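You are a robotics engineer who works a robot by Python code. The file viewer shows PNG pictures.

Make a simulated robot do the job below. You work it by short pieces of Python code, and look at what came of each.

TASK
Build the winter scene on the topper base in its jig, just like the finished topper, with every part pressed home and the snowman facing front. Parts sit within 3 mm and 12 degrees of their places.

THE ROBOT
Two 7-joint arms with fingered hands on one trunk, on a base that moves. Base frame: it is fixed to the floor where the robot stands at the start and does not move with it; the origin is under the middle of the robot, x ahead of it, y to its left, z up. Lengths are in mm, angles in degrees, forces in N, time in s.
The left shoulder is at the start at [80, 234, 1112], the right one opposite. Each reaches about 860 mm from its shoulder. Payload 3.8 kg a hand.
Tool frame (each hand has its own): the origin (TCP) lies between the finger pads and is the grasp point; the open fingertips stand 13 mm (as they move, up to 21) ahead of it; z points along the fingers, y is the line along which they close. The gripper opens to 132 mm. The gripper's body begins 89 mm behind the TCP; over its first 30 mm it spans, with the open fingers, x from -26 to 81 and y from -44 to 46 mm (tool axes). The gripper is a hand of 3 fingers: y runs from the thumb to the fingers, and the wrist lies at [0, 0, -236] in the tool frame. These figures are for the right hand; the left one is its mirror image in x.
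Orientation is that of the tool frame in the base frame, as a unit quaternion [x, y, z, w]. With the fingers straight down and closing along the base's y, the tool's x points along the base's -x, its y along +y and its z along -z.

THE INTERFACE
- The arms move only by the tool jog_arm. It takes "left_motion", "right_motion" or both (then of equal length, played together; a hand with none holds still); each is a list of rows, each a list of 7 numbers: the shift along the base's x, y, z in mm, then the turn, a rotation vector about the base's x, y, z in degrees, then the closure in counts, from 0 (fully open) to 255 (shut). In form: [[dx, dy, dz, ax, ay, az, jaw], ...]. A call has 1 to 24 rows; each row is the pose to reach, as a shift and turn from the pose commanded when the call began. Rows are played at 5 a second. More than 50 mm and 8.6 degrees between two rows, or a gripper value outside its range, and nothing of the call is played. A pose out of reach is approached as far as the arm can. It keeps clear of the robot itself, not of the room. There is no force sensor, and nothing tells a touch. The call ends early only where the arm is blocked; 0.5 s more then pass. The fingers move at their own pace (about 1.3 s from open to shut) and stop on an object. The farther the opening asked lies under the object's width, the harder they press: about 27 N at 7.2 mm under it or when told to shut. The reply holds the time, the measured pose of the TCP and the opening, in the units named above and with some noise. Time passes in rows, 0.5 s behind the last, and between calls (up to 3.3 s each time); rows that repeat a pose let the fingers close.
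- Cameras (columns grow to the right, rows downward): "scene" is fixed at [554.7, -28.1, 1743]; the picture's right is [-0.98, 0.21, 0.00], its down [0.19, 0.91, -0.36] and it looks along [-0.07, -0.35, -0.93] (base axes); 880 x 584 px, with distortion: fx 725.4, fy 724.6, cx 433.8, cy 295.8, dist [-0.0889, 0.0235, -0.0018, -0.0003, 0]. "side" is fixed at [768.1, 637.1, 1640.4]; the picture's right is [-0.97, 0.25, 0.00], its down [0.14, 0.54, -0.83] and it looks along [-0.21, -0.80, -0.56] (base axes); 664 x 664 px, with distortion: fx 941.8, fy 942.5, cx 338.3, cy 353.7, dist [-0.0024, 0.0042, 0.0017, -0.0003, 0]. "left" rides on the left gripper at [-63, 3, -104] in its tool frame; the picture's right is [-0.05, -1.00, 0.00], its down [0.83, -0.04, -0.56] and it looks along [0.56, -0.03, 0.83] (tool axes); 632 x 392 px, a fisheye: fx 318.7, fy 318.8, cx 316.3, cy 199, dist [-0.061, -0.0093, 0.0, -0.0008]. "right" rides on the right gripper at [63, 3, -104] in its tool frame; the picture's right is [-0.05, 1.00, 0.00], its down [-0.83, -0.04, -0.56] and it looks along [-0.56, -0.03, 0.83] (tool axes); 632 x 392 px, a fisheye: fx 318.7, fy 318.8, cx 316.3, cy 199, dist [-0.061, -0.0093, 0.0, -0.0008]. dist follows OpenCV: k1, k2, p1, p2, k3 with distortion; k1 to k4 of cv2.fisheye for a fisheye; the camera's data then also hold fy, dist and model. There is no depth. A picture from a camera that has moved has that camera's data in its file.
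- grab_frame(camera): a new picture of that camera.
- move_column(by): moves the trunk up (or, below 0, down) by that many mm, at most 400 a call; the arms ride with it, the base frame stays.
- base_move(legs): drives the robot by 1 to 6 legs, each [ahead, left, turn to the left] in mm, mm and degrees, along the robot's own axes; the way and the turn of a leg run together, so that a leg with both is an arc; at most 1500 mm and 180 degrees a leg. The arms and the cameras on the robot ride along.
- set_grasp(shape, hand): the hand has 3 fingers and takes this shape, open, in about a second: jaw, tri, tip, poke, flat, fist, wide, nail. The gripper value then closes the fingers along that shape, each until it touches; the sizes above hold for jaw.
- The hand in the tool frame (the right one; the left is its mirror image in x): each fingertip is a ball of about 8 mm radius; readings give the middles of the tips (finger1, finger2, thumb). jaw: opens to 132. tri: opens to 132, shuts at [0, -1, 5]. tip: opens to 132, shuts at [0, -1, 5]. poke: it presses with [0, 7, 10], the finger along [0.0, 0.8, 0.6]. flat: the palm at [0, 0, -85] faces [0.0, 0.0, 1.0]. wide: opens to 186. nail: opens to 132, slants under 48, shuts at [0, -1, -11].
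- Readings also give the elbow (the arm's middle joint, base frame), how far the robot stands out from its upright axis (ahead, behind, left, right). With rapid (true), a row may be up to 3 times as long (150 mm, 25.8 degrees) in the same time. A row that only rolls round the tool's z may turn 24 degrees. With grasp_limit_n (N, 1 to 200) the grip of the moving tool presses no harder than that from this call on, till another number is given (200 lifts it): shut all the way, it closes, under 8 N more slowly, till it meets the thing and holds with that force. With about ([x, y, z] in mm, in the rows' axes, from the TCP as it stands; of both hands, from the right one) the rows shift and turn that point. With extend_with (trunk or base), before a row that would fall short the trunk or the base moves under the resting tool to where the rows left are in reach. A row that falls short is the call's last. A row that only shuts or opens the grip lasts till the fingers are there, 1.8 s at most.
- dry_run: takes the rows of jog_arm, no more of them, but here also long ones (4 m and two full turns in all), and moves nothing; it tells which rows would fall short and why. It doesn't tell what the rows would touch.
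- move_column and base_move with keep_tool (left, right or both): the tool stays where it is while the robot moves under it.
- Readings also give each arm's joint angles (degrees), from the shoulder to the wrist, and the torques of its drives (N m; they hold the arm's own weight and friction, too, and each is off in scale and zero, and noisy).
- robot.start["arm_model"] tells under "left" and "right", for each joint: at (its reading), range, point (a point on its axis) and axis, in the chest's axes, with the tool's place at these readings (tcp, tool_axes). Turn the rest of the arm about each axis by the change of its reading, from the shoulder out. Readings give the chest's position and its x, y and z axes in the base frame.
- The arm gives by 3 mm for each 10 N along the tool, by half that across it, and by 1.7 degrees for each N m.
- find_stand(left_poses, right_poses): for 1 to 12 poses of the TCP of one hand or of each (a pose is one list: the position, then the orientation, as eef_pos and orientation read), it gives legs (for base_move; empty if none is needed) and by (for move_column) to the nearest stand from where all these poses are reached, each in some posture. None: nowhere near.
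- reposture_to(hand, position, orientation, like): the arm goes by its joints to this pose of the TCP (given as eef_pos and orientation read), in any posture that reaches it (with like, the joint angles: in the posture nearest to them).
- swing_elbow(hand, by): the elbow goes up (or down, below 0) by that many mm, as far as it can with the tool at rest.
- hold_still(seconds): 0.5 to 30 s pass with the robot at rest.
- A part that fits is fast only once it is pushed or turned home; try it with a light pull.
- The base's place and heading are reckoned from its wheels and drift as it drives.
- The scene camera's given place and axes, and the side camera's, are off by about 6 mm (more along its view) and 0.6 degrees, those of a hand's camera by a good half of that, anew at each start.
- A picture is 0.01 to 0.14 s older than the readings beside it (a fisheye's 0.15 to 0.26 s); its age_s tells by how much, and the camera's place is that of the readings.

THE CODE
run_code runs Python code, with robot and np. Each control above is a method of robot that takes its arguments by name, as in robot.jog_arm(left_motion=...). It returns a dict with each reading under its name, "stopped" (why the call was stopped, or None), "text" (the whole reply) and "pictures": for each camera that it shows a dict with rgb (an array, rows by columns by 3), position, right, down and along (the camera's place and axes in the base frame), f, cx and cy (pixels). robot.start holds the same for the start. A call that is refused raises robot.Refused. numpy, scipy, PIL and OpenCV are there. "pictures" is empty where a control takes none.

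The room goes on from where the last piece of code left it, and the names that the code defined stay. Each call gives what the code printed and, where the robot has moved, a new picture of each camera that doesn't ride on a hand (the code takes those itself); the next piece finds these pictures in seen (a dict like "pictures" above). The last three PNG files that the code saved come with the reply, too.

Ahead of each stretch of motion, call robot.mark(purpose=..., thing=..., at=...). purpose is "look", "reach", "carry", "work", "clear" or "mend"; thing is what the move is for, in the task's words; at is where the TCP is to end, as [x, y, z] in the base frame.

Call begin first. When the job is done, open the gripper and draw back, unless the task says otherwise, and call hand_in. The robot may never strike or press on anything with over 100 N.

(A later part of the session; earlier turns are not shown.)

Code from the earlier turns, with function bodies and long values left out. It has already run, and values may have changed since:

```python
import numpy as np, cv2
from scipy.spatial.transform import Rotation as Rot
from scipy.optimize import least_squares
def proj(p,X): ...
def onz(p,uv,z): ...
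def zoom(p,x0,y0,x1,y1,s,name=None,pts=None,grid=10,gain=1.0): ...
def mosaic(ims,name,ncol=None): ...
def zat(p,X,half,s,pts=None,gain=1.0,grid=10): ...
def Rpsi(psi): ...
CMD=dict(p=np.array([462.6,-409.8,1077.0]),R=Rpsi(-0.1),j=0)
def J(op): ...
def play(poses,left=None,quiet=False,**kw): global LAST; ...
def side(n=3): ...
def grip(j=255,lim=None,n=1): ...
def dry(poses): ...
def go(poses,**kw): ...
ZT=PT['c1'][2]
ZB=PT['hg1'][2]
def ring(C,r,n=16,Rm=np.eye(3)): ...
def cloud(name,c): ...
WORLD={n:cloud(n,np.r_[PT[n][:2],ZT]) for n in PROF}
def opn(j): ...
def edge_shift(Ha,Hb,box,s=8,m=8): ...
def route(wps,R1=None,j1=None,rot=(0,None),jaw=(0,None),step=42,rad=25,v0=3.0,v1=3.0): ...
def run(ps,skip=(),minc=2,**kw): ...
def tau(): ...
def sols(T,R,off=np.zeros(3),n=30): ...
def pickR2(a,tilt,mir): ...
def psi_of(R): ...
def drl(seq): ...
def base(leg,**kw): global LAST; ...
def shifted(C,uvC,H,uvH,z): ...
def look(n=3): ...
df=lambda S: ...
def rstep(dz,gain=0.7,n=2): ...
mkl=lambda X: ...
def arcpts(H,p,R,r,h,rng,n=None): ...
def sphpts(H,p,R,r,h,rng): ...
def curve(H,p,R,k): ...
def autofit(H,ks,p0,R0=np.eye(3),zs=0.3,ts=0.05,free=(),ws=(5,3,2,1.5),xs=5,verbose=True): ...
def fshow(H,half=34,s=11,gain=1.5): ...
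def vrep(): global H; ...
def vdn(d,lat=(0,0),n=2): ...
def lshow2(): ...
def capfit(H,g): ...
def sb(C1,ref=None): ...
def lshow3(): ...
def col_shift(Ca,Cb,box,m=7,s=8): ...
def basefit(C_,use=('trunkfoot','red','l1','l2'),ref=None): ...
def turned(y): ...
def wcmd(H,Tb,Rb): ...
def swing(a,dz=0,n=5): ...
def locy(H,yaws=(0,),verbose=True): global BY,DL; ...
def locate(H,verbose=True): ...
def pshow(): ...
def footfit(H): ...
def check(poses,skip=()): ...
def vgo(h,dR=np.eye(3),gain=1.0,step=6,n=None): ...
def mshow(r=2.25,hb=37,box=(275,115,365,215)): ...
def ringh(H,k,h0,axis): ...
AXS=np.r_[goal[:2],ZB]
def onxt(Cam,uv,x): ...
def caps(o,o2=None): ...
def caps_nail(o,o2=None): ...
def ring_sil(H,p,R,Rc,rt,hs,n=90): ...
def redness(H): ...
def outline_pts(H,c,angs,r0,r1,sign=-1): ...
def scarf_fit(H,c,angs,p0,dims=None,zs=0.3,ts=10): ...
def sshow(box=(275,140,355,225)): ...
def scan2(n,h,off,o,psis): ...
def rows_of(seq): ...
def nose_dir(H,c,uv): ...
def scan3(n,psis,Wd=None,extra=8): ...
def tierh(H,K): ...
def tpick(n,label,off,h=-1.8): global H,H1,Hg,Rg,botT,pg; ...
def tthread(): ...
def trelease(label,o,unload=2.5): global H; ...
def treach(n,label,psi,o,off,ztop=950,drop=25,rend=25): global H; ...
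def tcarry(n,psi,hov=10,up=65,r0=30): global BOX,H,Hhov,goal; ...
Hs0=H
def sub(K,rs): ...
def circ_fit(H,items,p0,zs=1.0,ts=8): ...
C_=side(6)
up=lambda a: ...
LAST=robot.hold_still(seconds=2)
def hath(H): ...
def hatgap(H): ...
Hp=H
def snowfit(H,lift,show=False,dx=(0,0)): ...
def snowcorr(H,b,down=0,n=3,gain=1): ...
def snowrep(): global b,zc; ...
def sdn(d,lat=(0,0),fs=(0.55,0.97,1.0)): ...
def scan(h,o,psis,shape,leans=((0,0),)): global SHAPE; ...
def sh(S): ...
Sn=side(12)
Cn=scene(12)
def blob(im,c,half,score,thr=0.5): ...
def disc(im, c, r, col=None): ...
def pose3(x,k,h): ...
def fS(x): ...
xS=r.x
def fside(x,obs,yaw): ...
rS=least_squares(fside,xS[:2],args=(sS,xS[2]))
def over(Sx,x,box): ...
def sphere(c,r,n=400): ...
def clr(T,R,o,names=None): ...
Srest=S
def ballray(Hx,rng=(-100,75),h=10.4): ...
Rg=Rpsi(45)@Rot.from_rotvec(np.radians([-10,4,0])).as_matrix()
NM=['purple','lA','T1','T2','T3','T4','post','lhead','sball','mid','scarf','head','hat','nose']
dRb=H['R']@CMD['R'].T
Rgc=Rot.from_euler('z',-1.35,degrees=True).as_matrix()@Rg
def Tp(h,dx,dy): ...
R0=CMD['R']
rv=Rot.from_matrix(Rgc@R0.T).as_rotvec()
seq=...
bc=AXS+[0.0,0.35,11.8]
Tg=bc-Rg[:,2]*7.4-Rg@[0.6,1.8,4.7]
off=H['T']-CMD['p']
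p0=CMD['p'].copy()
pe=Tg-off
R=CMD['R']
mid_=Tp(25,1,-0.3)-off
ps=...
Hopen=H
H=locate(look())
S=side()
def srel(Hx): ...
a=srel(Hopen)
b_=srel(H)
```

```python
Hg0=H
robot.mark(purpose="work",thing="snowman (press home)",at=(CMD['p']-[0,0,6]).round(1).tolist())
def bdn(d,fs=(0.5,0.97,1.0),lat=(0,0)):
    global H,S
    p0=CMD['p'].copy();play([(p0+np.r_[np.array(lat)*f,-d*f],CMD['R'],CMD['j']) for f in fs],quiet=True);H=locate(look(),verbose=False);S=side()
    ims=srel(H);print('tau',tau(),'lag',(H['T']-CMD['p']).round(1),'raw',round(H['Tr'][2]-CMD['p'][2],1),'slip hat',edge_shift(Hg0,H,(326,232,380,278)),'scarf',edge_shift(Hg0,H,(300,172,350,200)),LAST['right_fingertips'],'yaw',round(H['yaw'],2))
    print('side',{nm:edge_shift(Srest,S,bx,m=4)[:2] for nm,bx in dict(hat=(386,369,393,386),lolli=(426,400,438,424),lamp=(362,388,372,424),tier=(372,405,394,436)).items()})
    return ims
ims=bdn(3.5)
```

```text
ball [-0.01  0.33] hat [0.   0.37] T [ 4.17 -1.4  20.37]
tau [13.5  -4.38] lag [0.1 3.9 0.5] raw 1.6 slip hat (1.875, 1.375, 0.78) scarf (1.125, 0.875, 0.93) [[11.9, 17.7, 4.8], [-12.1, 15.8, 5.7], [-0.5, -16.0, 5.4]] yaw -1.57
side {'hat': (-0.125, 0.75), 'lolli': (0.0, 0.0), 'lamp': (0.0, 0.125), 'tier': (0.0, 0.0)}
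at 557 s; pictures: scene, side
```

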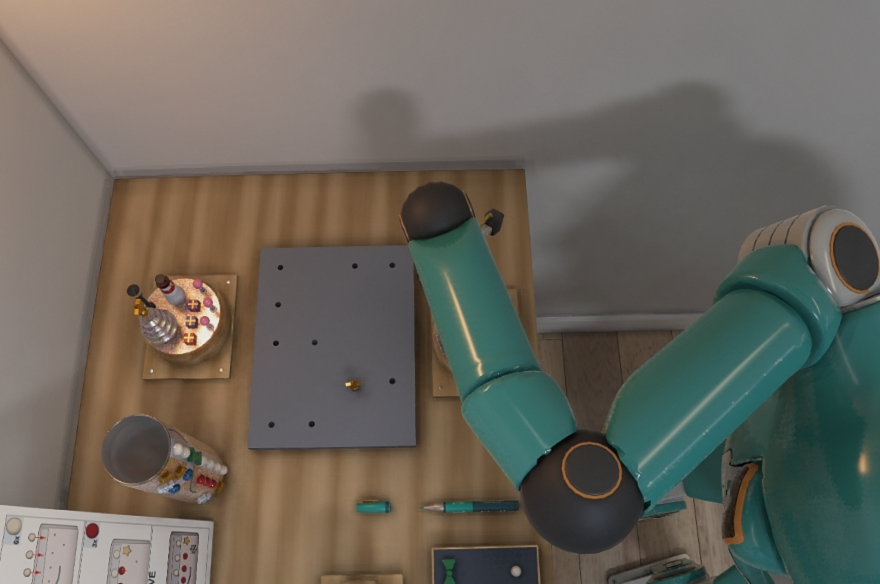

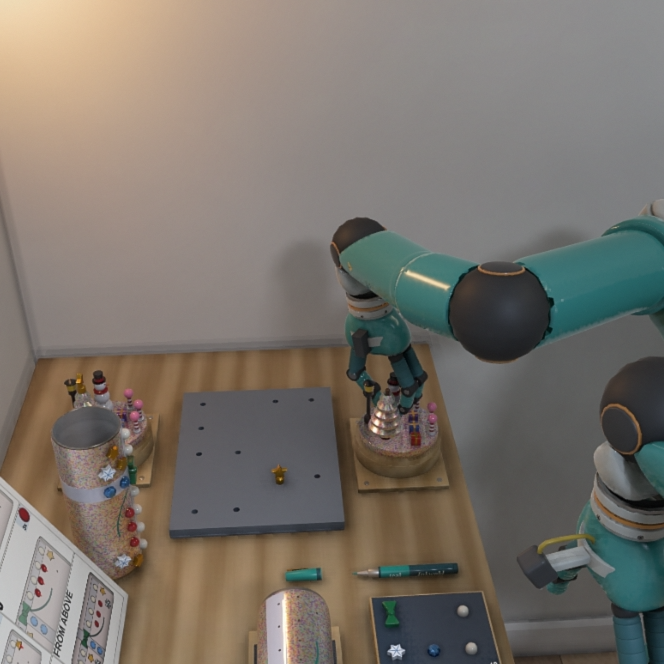

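```python
ims=bdn(3.2,fs=(0.45,0.85,0.99,1.0));Hpr=H;Spr=S
```

```text
ball [0.12 0.28] hat [0.06 0.36] T [ 4.25 -1.51 19.79]
tau [11.16 -3.56] lag [0.2 3.7 3.2] raw 4.2 slip hat (2.875, 2.875, 0.81) scarf (2.0, 1.375, 0.92) [[11.9, 17.7, 4.8], [-12.1, 15.8, 5.7], [-0.5, -16.0, 5.4]] yaw -1.59
side {'hat': (-0.125, 0.75), 'lolli': (0.0, 0.0), 'lamp': (-0.125, 0.125), 'tier': (0.0, 0.0)}
at 558 s; pictures: scene, side
```

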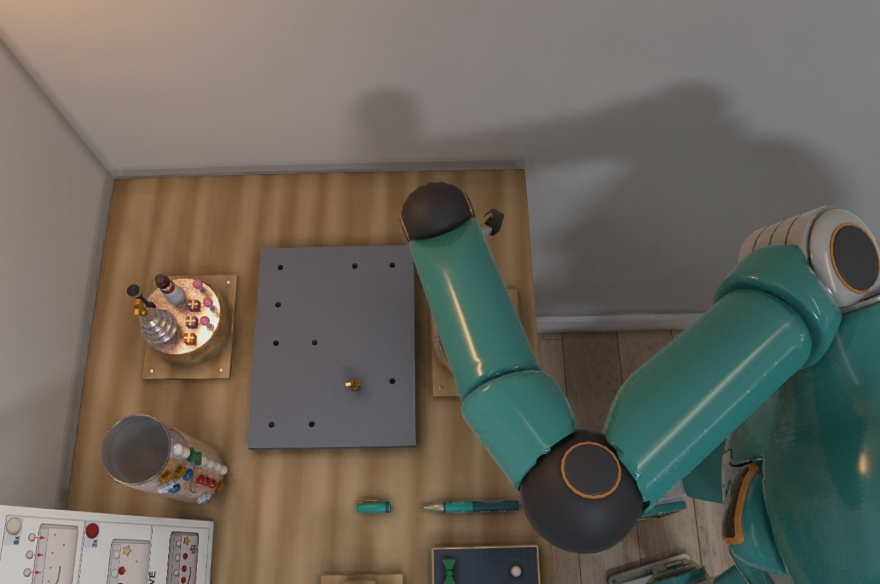

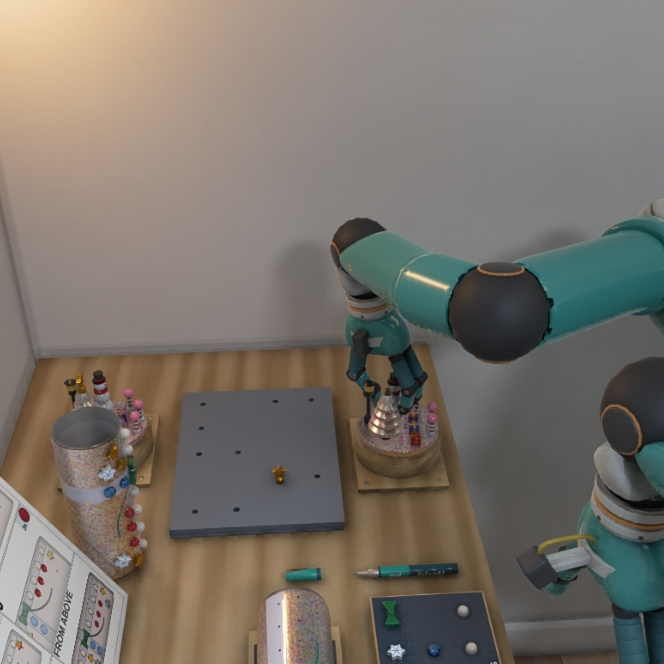

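```python
robot.mark(purpose="work",thing="snowman (light pull)",at=(CMD['p']+[0,0,7.3]).round(1).tolist())
ims=bdn(-7.3,fs=(0.35,0.7,0.92,0.99,1.0))
mosaic([zoom(Hpr,215,90,425,290,4,gain=1.4),zoom(H,215,90,425,290,4,gain=1.4),zat(Spr,AXS+[0,0,42],44,9,gain=1.3),zat(S,AXS+[0,0,42],44,9,gain=1.3)],'m.png',ncol=2)
```

```text
ball [0.17 0.39] hat [-0.11  1.49] T [ 4.05 -1.36 21.77]
tau [14.92 -6.05] lag [-0.   3.9 -2.2] raw -0.4 slip hat (4.0, -0.125, 0.61) scarf (2.0, 0.0, 0.95) [[11.9, 17.7, 4.8], [-12.1, 15.8, 5.7], [-0.5, -16.0, 5.4]] yaw -1.98
side {'hat': (0.5, 0.25), 'lolli': (0.25, 0.0), 'lamp': (0.125, -0.25), 'tier': (0.125, -0.125)}
at 559 s; pictures: scene, side, m.png
```

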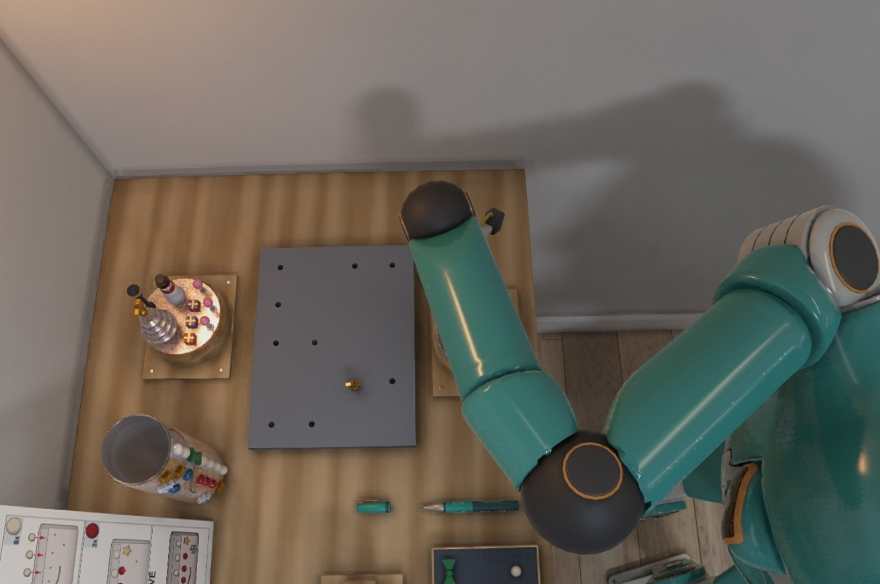

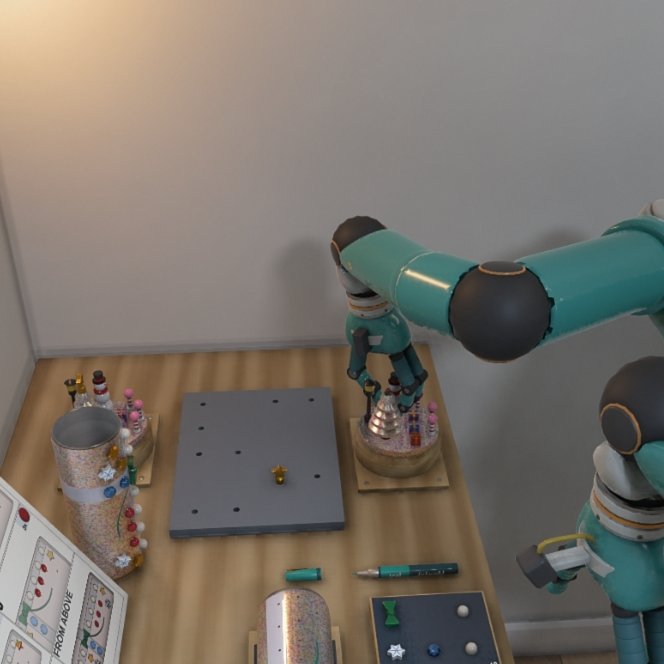

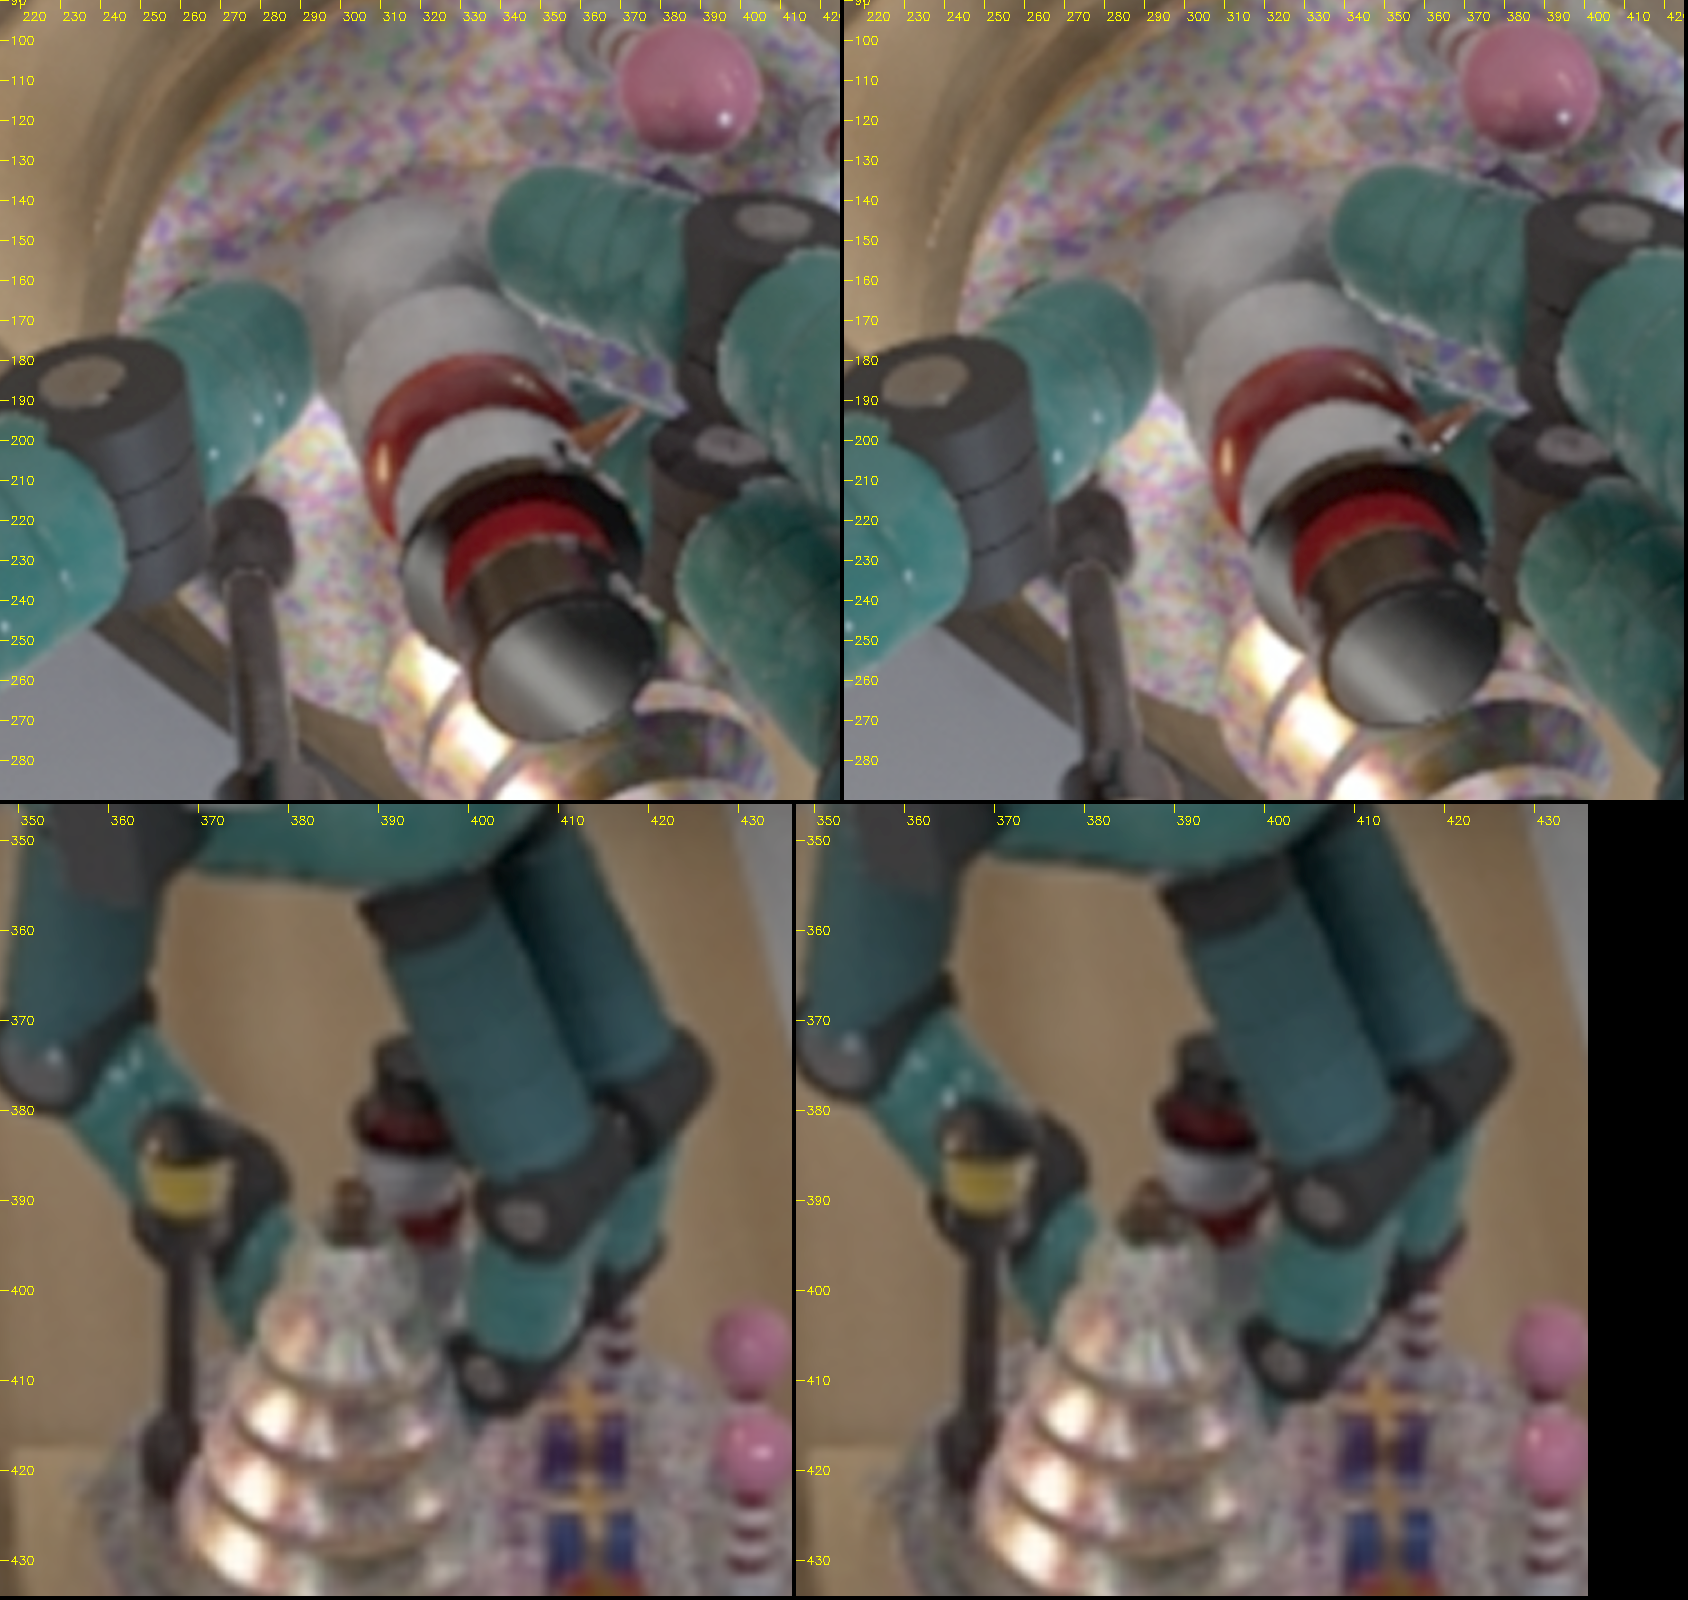

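```python
Hpl=locate(look(8),verbose=False);Spl=side(12)
def fine(A,B,box,s=16,m=4,raw=False):
    x0,y0,x1,y1=box
    def g(im):
        a=np.log(im.astype(np.float32)+10);a=a-cv2.GaussianBlur(a,(0,0),2.5)
        return a
    a=g(A['rgb']);b=g(B['rgb'])
    up=lambda x:cv2.resize(x,None,fx=s,fy=s,interpolation=cv2.INTER_CUBIC)
    cc=cv2.matchTemplate(up(b[y0-m:y1+m,x0-m:x1+m]),up(a[y0:y1,x0:x1]),cv2.TM_CCOEFF_NORMED);iy,ix=np.unravel_index(cc.argmax(),cc.shape)
    return (round(ix/s-m,2),round(iy/s-m,2),round(float(cc.max()),2))
HB=dict(patt=(285,108,335,132),pattL=(255,125,285,155),pattLL=(280,205,300,245),lolli=(366,95,402,128),lampfoot=(270,214,290,240),lamphead=(262,270,300,310),scarf=(305,176,345,200),hat=(330,235,376,274),tier=(335,280,400,320),thumb=(255,165,288,205))
for A,n in((Hg0,'proud'),(Hpr,'pressed')):print(n,{k:fine(A,Hpl,bx,m=6) for k,bx in HB.items()})
print('proud->pressed',{k:fine(Hg0,Hpr,bx,m=6) for k,bx in HB.items()})
SBx=dict(hat=(386,371,393,390),lampfoot=(362,410,372,425),lamphead=(363,386,374,396),trunk=(382,388,391,398),tier=(372,405,394,436),lolliB=(426,400,438,412),lolliC=(426,412,438,434),pres=(406,414,422,446),rimnear=(375,448,420,462),rimL=(354,420,366,445),jig=(352,470,445,494))
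print({k:fine(Spr,Spl,bx) for k,bx in SBx.items()})
```

```text
proud {'patt': (np.float64(0.44), np.float64(-0.12), 0.98), 'pattL': (np.float64(0.0), np.float64(0.0), 0.92), 'pattLL': (np.float64(-0.44), np.float64(0.31), 0.95), 'lolli': (np.float64(1.81), np.float64(0.62), 0.87), 'lampfoot': (np.float64(-0.31), np.float64(0.69), 0.91), 'lamphead': (np.float64(1.31), np.float64(1.5), 0.78), 'scarf': (np.float64(2.12), np.float64(0.0), 0.96), 'hat': (np.float64(3.75), np.float64(-0.12), 0.74), 'tier': (np.float64(1.0), np.float64(0.94), 0.95), 'thumb': (np.float64(1.31), np.float64(0.31), 0.88)}
pressed {'patt': (np.float64(-0.88), np.float64(-0.88), 0.96), 'pattL': (np.float64(-0.69), np.float64(-0.94), 0.91), 'pattLL': (np.float64(-1.25), np.float64(-1.81), 0.94), 'lolli': (np.float64(-1.12), np.float64(-0.5), 0.86), 'lampfoot': (np.float64(-1.0), np.float64(-1.44), 0.84), 'lamphead': (np.float64(0.0), np.float64(-2.31), 0.82), 'scarf': (np.float64(0.19), np.float64(-1.62), 0.95), 'hat': (np.float64(0.94), np.float64(-2.81), 0.76), 'tier': (np.float64(-1.19), np.float64(-3.0), 0.95), 'thumb': (np.float64(-0.38), np.float64(-0.19), 0.87)}
proud->pressed {'patt': (np.float64(1.38), np.float64(0.75), 0.93), 'pattL': (np.float64(0.69), np.float64(1.0), 0.94), 'pattLL': (np.float64(0.88), np.float64(2.25), 0.96), 'lolli': (np.float64(2.88), np.float64(1.19), 0.81), 'lampfoot': (np.float64(0.88), np.float64(2.5), 0.87), 'lamphead': (np.float64(0.94), np.float64(4.19), 0.68), 'scarf': (np.float64(2.12), np.float64(1.5), 0.96), 'hat': (np.float64(2.88), np.float64(2.75), 0.9), 'tier': (np.float64(2.19), np.float64(3.94), 0.93), 'thumb': (np.float64(1.62), np.float64(0.44), 0.9)}
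{'hat': (np.float64(0.81), np.float64(-0.44), 0.94), 'lampfoot': (np.float64(0.25), np.float64(-0.62), 0.98), 'lamphead': (np.float64(0.62), np.float64(-0.56), 0.92), 'trunk': (np.float64(0.19), np.float64(-0.19), 0.92), 'tier': (np.float64(0.19), np.float64(-0.12), 0.98), 'lolliB': (np.float64(0.25), np.float64(-0.06), 0.91), 'lolliC': (np.float64(0.06), np.float64(0.06), 0.93), 'pres': (np.float64(0.12), np.float64(-0.06), 0.94), 'rimnear': (np.float64(-0.06), np.float64(-0.12), 0.95), 'rimL': (np.float64(0.19), np.float64(-0.56), 0.94), 'jig': (np.float64(0.0), np.float64(0.0), 1.0)}
at 559 s; pictures: none, as the robot has not moved
```

```python
SP=np.array([610.6,-263,ZT])
mosaic([zat(Hs0,SP+[0,0,14],48,8,gain=1.3),zat(Hp,SP+[0,0,14],24,16,gain=1.3),zat(Sn,SP+[0,0,14],16,20,gain=1.3),zat(Cn,SP+[0,0,14],16,20,gain=1.3)],'m.png',ncol=2)
print(Hs0['position'].round(1),Hp['position'].round(1))
```

```text
[ 595.6 -225.   943.1] [ 397.9 -367.6 1018.8]
at 559 s; pictures: m.png
```

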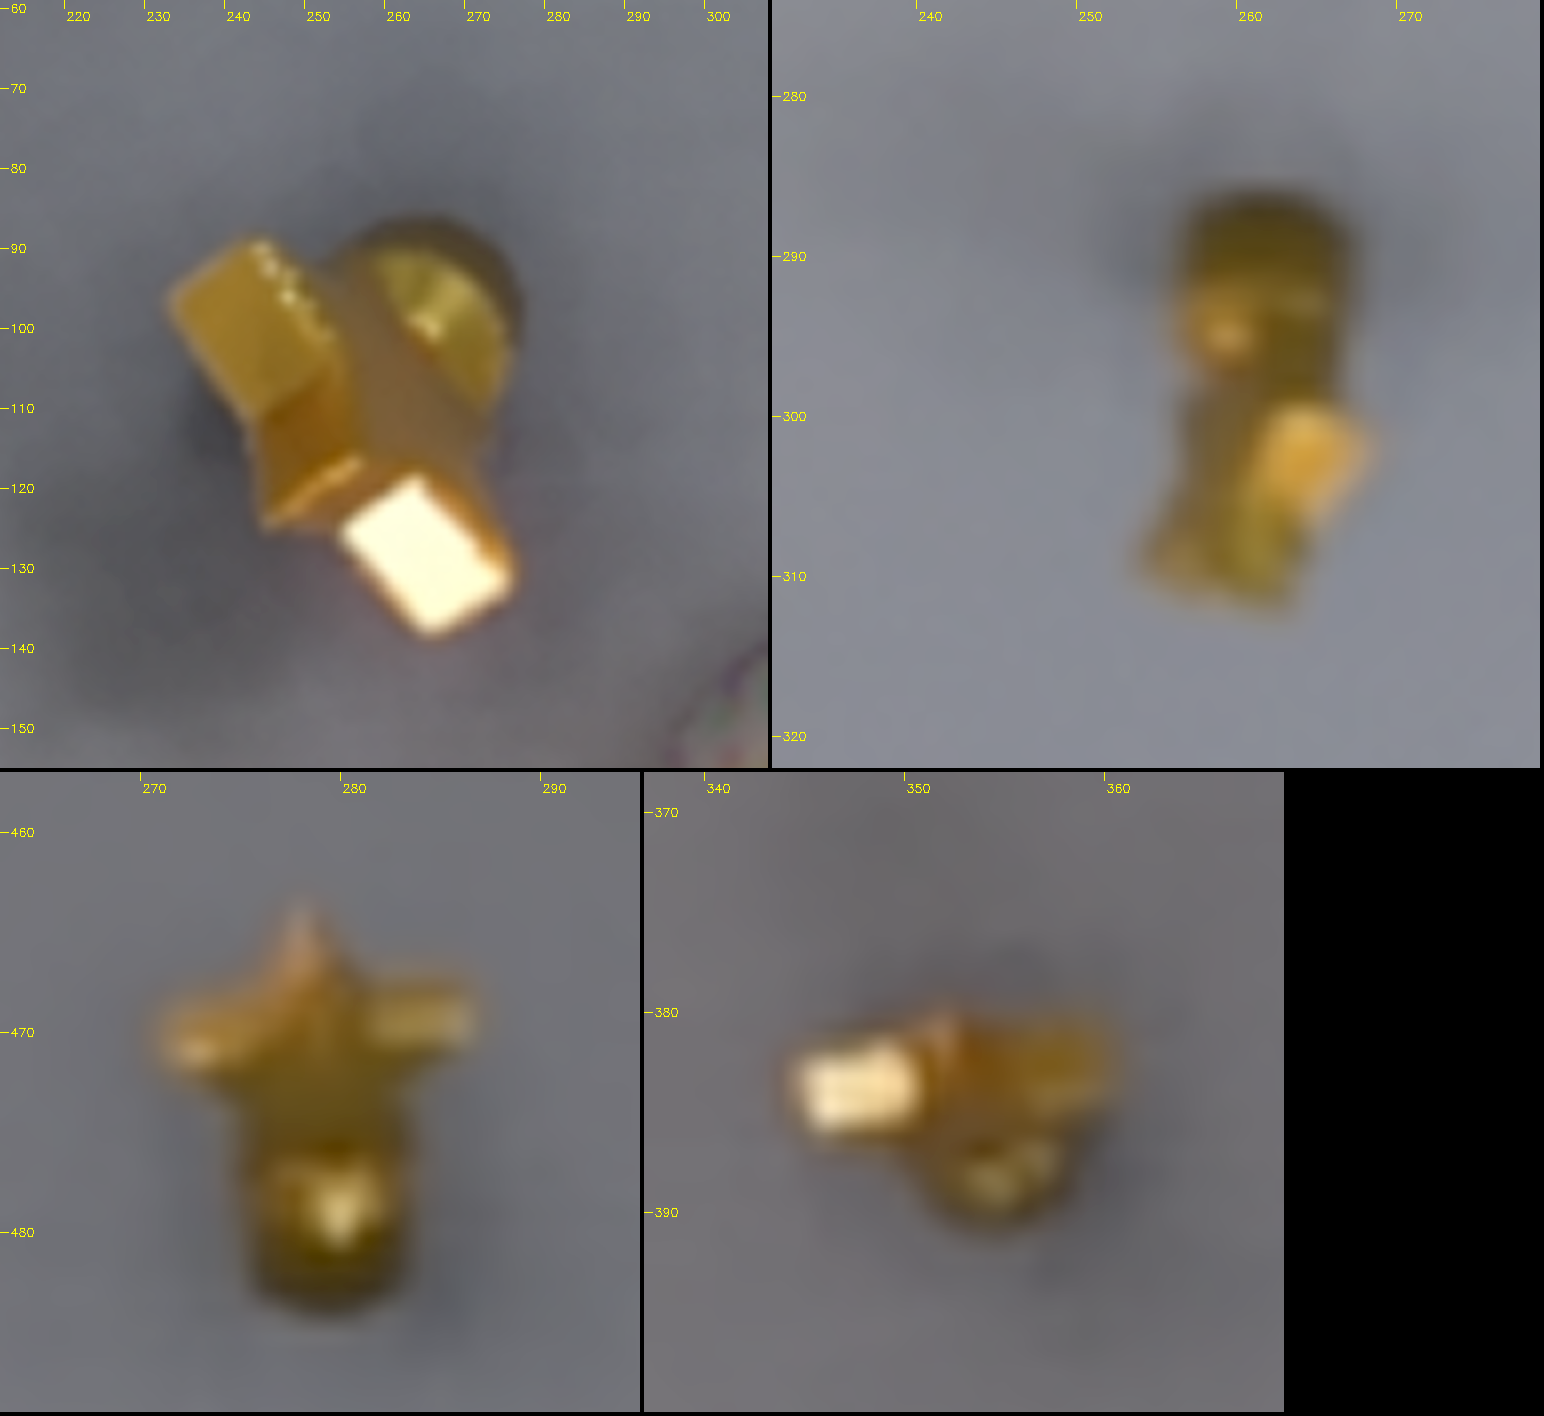

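```python
def starpts(x):
    cx,cy,yaw,xo,xi,t,ha,ht=x[:8];a=np.array([np.cos(np.radians(yaw)),np.sin(np.radians(yaw)),0]);n=np.array([-a[1],a[0],0]);c=np.array([cx,cy,ZT])
    f=lambda s,k,h:c+a*s+n*k*t/2+[0,0,h]
    return np.array([f(-xo,-1,ha),f(-xo,1,ha),f(-xi,1,ha),f(-xi,-1,ha),f(xi,-1,ha),f(xi,1,ha),f(xo,1,ha),f(xo,-1,ha),f(0,-1,ht),f(0,1,ht)])
obs=np.array([(232.8,96.5),(245,88.3),(254,103.8),(243.3,111.5),(254.5,125.5),(263.7,118.3),(276.5,131),(265.7,138.3),(245,124.5),(257,116.3)])
sock=np.array([(253,90.5),(258,87.3),(264,85.8),(270,87),(275,91),(277.3,96.5),(276.8,101)])
def fst(x):
    r=(proj(Hs0,starpts(x))-obs).ravel();Q=onz(Hs0,sock,ZT+0.3);r2=(np.linalg.norm(Q[:,:2]-x[:2],axis=1)-x[8])*2
    R_=x[3]/np.cos(np.radians(18))
    return np.r_[r,r2,(x[7]-x[6]-R_*(1-np.sin(np.radians(18))))*0.5]
r=least_squares(fst,[610.6,-263,-10,11,3,6.5,20,28,6]);xs=r.x;print(xs.round(2),r.fun.round(1))
P=np.vstack([starpts(xs),ring(np.r_[xs[:2],ZT],xs[8],16)])
mosaic([zat(Hs0,SP+[0,0,14],40,7,pts=P,gain=1.3),zat(Sn,SP+[0,0,14],16,18,pts=P,gain=1.3),zat(Cn,SP+[0,0,14],16,18,pts=P,gain=1.3)],'m.png')
# the finished topper's star
def sampstar(yaw,h0,x):
    c=pose3(x,'trunk',0);y=xs.copy();y[:2]=c[:2];y[2]=yaw;return starpts(y)+[0,0,ZB+h0-ZT]
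mosaic([zoom(Cn,126,292,156,322,20,pts=proj(Cn,sampstar(79.4,70.9,xS)),gain=1.3),zoom(Sn,64,366,94,396,20,pts=proj(Sn,sampstar(79.4,70.9,np.r_[rS.x,xS[2]])),gain=1.3)],'a.png')
```

```text
[ 610.45 -263.85   -3.26    9.9     3.29    5.02   21.5    28.2     5.7 ] [ 0.1  0.4 -1.2  0.7  0.6 -0.5  0.4 -0.5 -0.1 -0.6  1.7 -0.7 -0.5  0.7
 -0.7  0.4  0.1 -0.2 -0.4  0.2  0.3 -0.2 -0.1  0.1  0.2  0.1 -0.3 -0.2]
at 559 s; pictures: m.png, a.png
```

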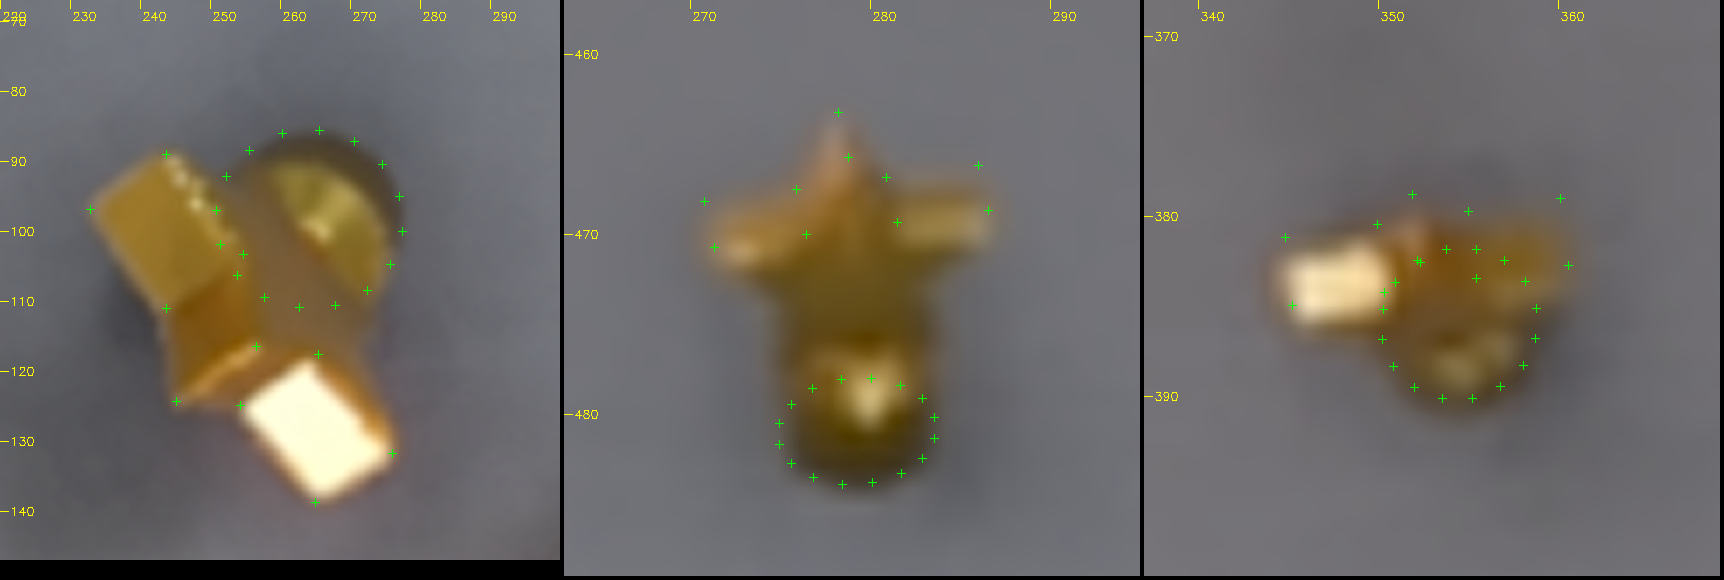

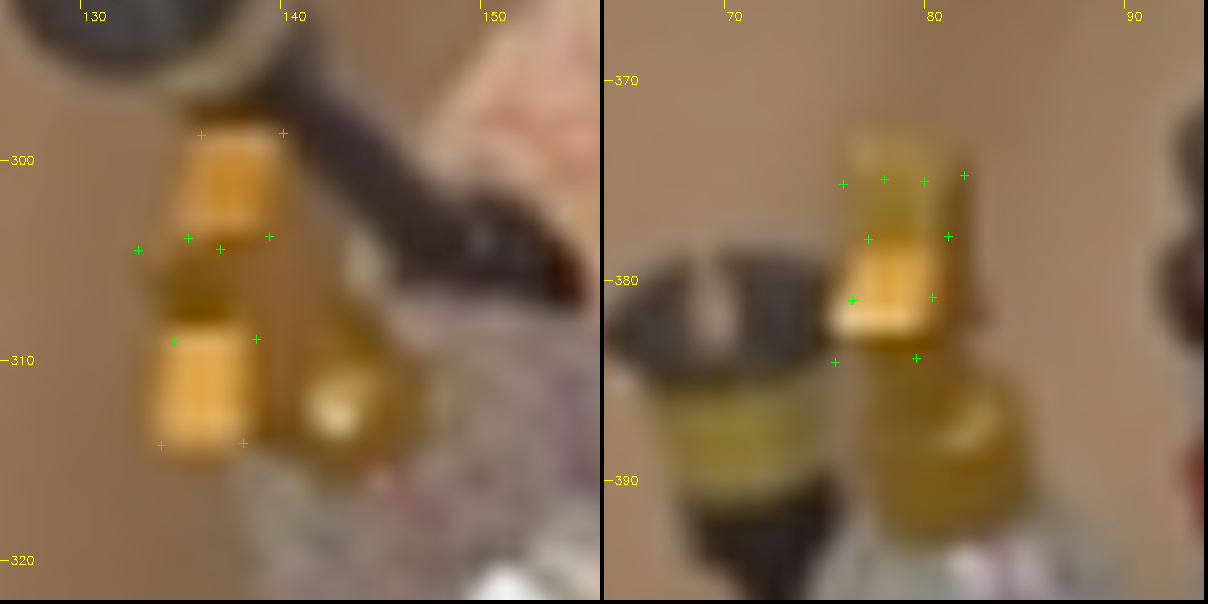

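```python
for k,c0 in(('sball',10.4),('mid',29.3)):WORLD[k]=sphere(AXS+[0.1,0.1,c0],13 if k=='sball' else 10.6)
WORLD['hat']=cloud('hat',AXS+[0,0,55]);WORLD['nose']=WORLD['nose']-[0,0,1.4]
R=CMD['R'];pn=CMD['p']-[0,0,2.2];off=np.array([*(H['T']-CMD['p'])[:2],-0.8])
robot.mark(purpose="clear",thing="snowman",at=(Tp(90,0,1)-off).round(1).tolist())
seq=[(Tp(25,1,-0.3),27),(Tp(32,1,0),29),(Tp(39,0.3,1),32.5),(Tp(47,0,2.5),34),(Tp(58,0,2),34),(Tp(72,0,1),34)]
ps=[(pn,R,255),(pn,R,J(26.5))]+[(T-off,R,J(o)) for T,o in seq]
for q in ps[1:]: print(sorted(clr(q[0]+off,H['R'],opn(q[2]),NM).items(),key=lambda x:x[1])[:3])
sv=dict(CMD);CMD.update(p=ps[-1][0],j=ps[-1][2])
hov=np.array([610.45,-263.85,ZT+50])
rt=route([[CMD['p'][0]+4,CMD['p'][1]+2,ZB+104],[560,-285,ZB+100],[608,-265,ZT+85],hov],Rpsi(-3.3),J(15),rot=(18,12),jaw=(30,40),v0=14,v1=3)
print(check(rt,skip=()),len(rt));CMD.update(sv)
print(dry(ps+rt[:24-len(ps)]))
```

```text
[('T1', 1.4), ('sball', 1.8), ('lA', 2.1)]
[('lA', 2.3), ('mid', 2.8), ('T1', 4.2)]
[('lA', 4.2), ('scarf', 4.7), ('mid', 4.9)]
[('nose', 3.6), ('mid', 6.5), ('lA', 7.3)]
[('nose', 4.4), ('scarf', 6.4), ('head', 8.7)]
[('hat', 7.6), ('head', 9.2), ('nose', 9.9)]
[('hat', 11.2), ('lhead', 13.8), ('head', 15.6)]
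(11.8, 'hat') 11
every row is in reach
at 559 s; pictures: scene, side
```

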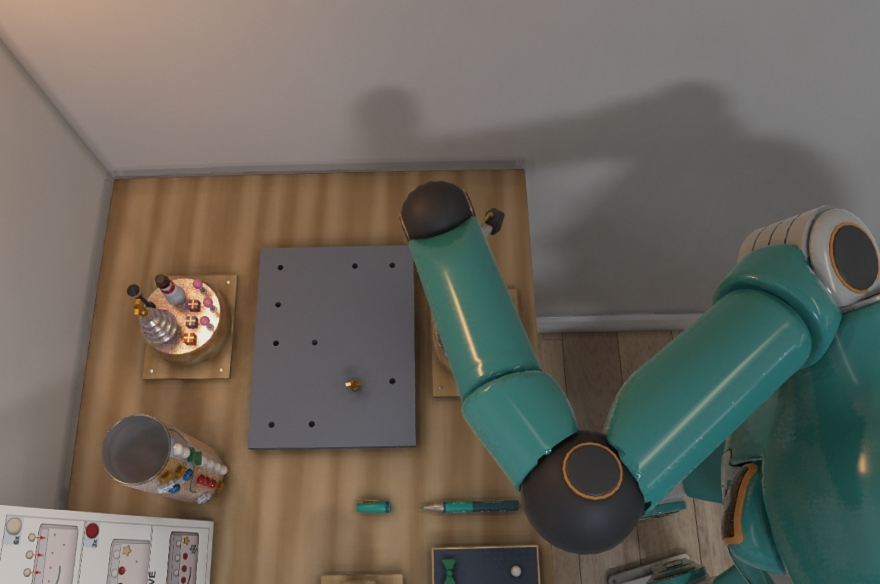

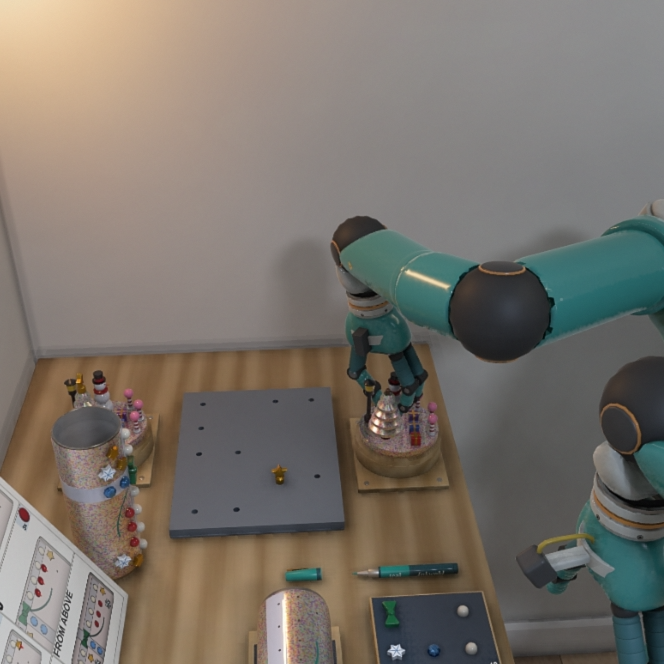

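```python
ps[1]=(pn,R,J(24.5))
ps2=ps+[(Tp(84,0,1)-off,R,J(34)),(Tp(89,0,1)-off,R,J(34))]
go(ps2,quiet=True);Hup=locate(look());Sup=side(6)
robot.mark(purpose="reach",thing="star",at=[610.4,-263.9,840.3])
rt=route([[CMD['p'][0]+30,CMD['p'][1]+8,ZB+104],[560,-285,ZB+98],[608,-265,ZT+85],hov],Rpsi(-3.3),J(15),rot=(5,12),jaw=(20,40),v0=4,v1=3)
rt.append((rt[-1][0]-[0,0,0.1],rt[-1][1],rt[-1][2]))
run(rt);H=look()
print({nm:fine(Spr,Sup,bx) for nm,bx in SBx.items()})
mosaic([zat(H,SP+[0,0,14],60,7,pts=starpts(xs),gain=1.3),zat(Hup,AXS+[0,0,45],60,7,gain=1.3)],'m.png')
```

```text
locate [ 0.25  0.14 -2.25 -0.08 -0.01  0.28] px 10708 ncc 0.79
base yaw -1.98
clear (12.6, 'star') rows 12
t 565.0 stop None pos [611.3, -253.3, 864.0] err [ 0.8 10.6 -0.5] rot [-0.22  0.35  0.09] open 14.3
   tips [[11.7, 14.7, 4.8], [-12.2, 16.3, 5.8], [-0.1, -16.8, 3.5]] elbow [418.9, -23.6, 1132.4] q [128.0, -11.6, 116.3, 95.0, 86.6, 83.5, 37.4] tau [16.7, 3.32, -6.29, 1.07, 0.08, -0.09, -0.06]
{'hat': (np.float64(0.12), np.float64(-0.19), 0.95), 'lampfoot': (np.float64(0.19), np.float64(-0.56), 0.97), 'lamphead': (np.float64(1.88), np.float64(-0.25), 0.74), 'trunk': (np.float64(0.0), np.float64(-0.25), 0.92), 'tier': (np.float64(0.0), np.float64(-0.19), 0.98), 'lolliB': (np.float64(-0.38), np.float64(-0.12), 0.79), 'lolliC': (np.float64(-0.06), np.float64(0.06), 0.93), 'pres': (np.float64(0.06), np.float64(0.0), 0.91), 'rimnear': (np.float64(-0.19), np.float64(-0.12), 0.94), 'rimL': (np.float64(0.12), np.float64(-0.44), 0.81), 'jig': (np.float64(0.0), np.float64(0.0), 1.0)}
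at 565 s; pictures: scene, side, m.png
```

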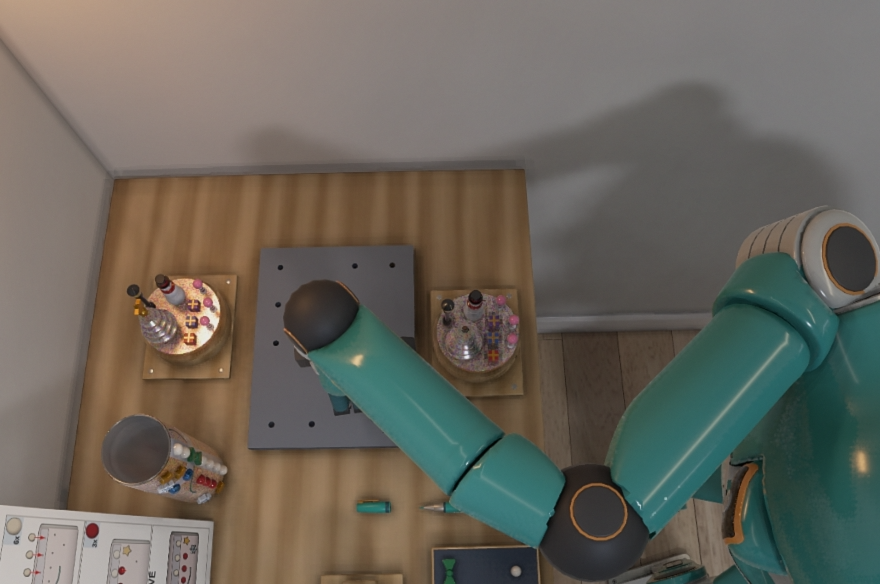

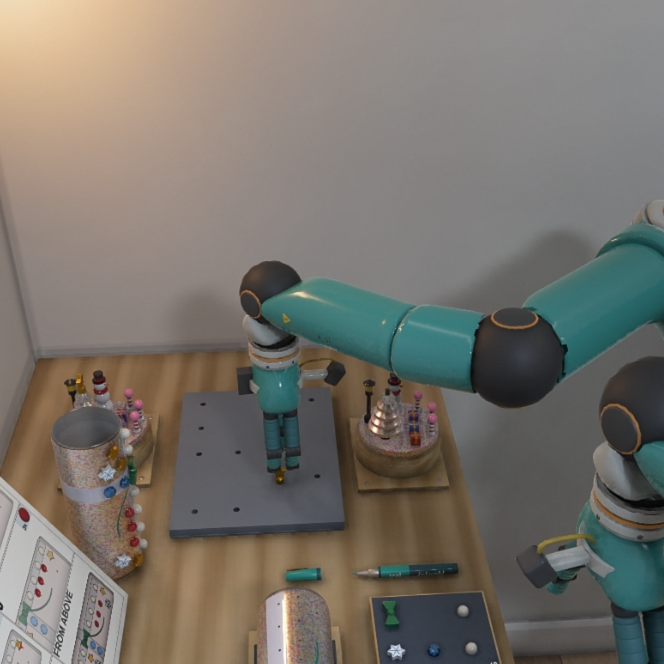

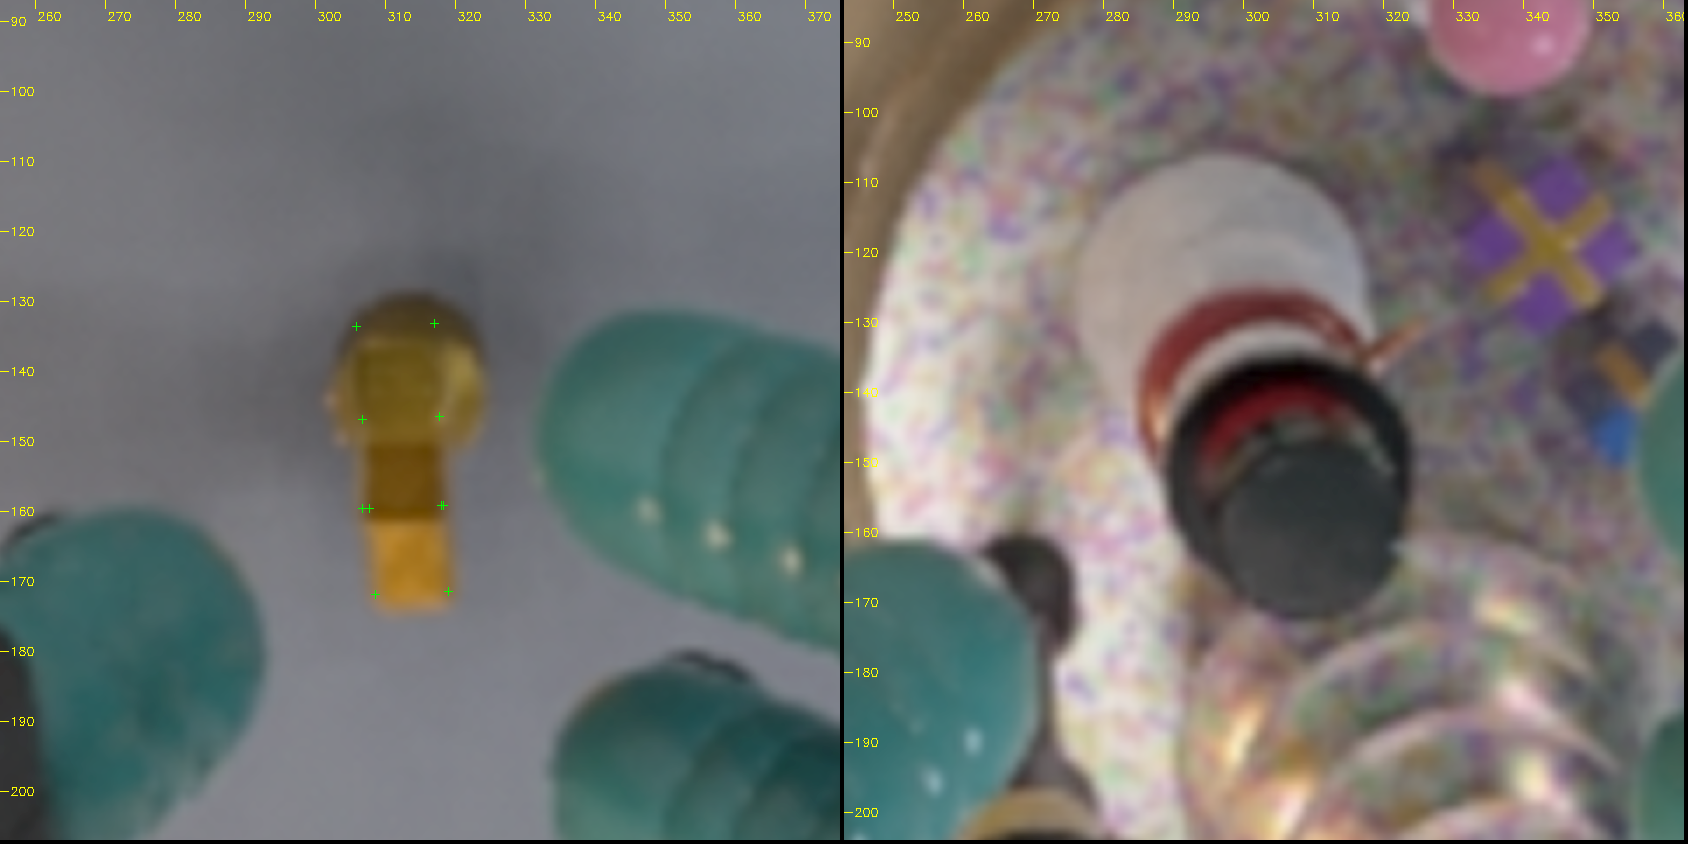

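```python
Sq=side(12)
B2=dict(hattop=(387,367,400,375),hat=(386,371,393,390),scarf=(391,391,401,399),lampfoot=(360,410,372,425),lamphead=(360,377,376,396),lolliA=(410,388,424,410),lolliB=(426,400,438,412),lolliC=(426,412,438,434),trunk=(382,388,391,398),tier=(372,405,394,436),pres=(406,414,422,446),rimnear=(375,448,420,462),rimL=(354,420,366,445))
fm=lambda A,B,ks:{k:tuple(float(x) for x in fine(A,B,B2[k])[:2]) for k in ks}
print('proud->up  ',fm(Srest,Sup,B2));print('proud->now ',fm(Srest,Sq,[k for k in B2 if 'hat' not in k]));print('before hat->now',fm(C_,Sq,[k for k in B2 if 'hat' not in k]));print('proud->pressed',fm(Srest,Spr,B2))
mosaic([zoom(x,356,364,440,460,7,gain=1.3) for x in(Srest,Sup,Sq)],'m.png')
print('nose',nose_dir(Hup,AXS+[0.1,0.2,49.3],(325.8,129.8)))
```

```text
proud->up   {'hattop': (0.0, 0.69), 'hat': (0.0, 0.5), 'scarf': (0.38, 0.62), 'lampfoot': (0.12, -0.38), 'lamphead': (0.06, -0.19), 'lolliA': (0.44, 0.06), 'lolliB': (0.06, 0.0), 'lolliC': (0.0, 0.06), 'trunk': (0.0, -0.19), 'tier': (0.0, -0.19), 'pres': (0.0, 0.0), 'rimnear': (-0.12, -0.06), 'rimL': (0.12, -0.19)}
proud->now  {'scarf': (0.44, 0.38), 'lampfoot': (0.06, -0.38), 'lamphead': (0.12, -0.12), 'lolliA': (0.44, 0.06), 'lolliB': (0.12, -0.12), 'lolliC': (0.06, 0.06), 'trunk': (0.06, -0.25), 'tier': (-0.06, -0.25), 'pres': (0.0, -0.06), 'rimnear': (-0.12, 0.0), 'rimL': (0.12, -0.25)}
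before hat->now {'scarf': (0.31, -0.19), 'lampfoot': (0.12, -0.44), 'lamphead': (0.12, -0.19), 'lolliA': (0.56, 0.06), 'lolliB': (0.06, -0.19), 'lolliC': (0.06, 0.06), 'trunk': (0.06, -0.12), 'tier': (0.0, -0.38), 'pres': (0.0, 0.0), 'rimnear': (-0.12, -0.12), 'rimL': (0.12, -0.25)}
proud->pressed {'hattop': (-0.19, 0.88), 'hat': (-0.12, 0.69), 'scarf': (0.06, 0.69), 'lampfoot': (-0.06, 0.06), 'lamphead': (-1.19, 0.06), 'lolliA': (0.0, -0.12), 'lolliB': (0.25, 0.19), 'lolliC': (0.06, 0.0), 'trunk': (0.0, 0.06), 'tier': (0.0, 0.0), 'pres': (0.0, 0.0), 'rimnear': (0.0, 0.0), 'rimL': (0.06, 0.12)}
nose (np.float64(170.73817602803516), np.float64(14.050420866700279))
at 565 s; pictures: m.png
```

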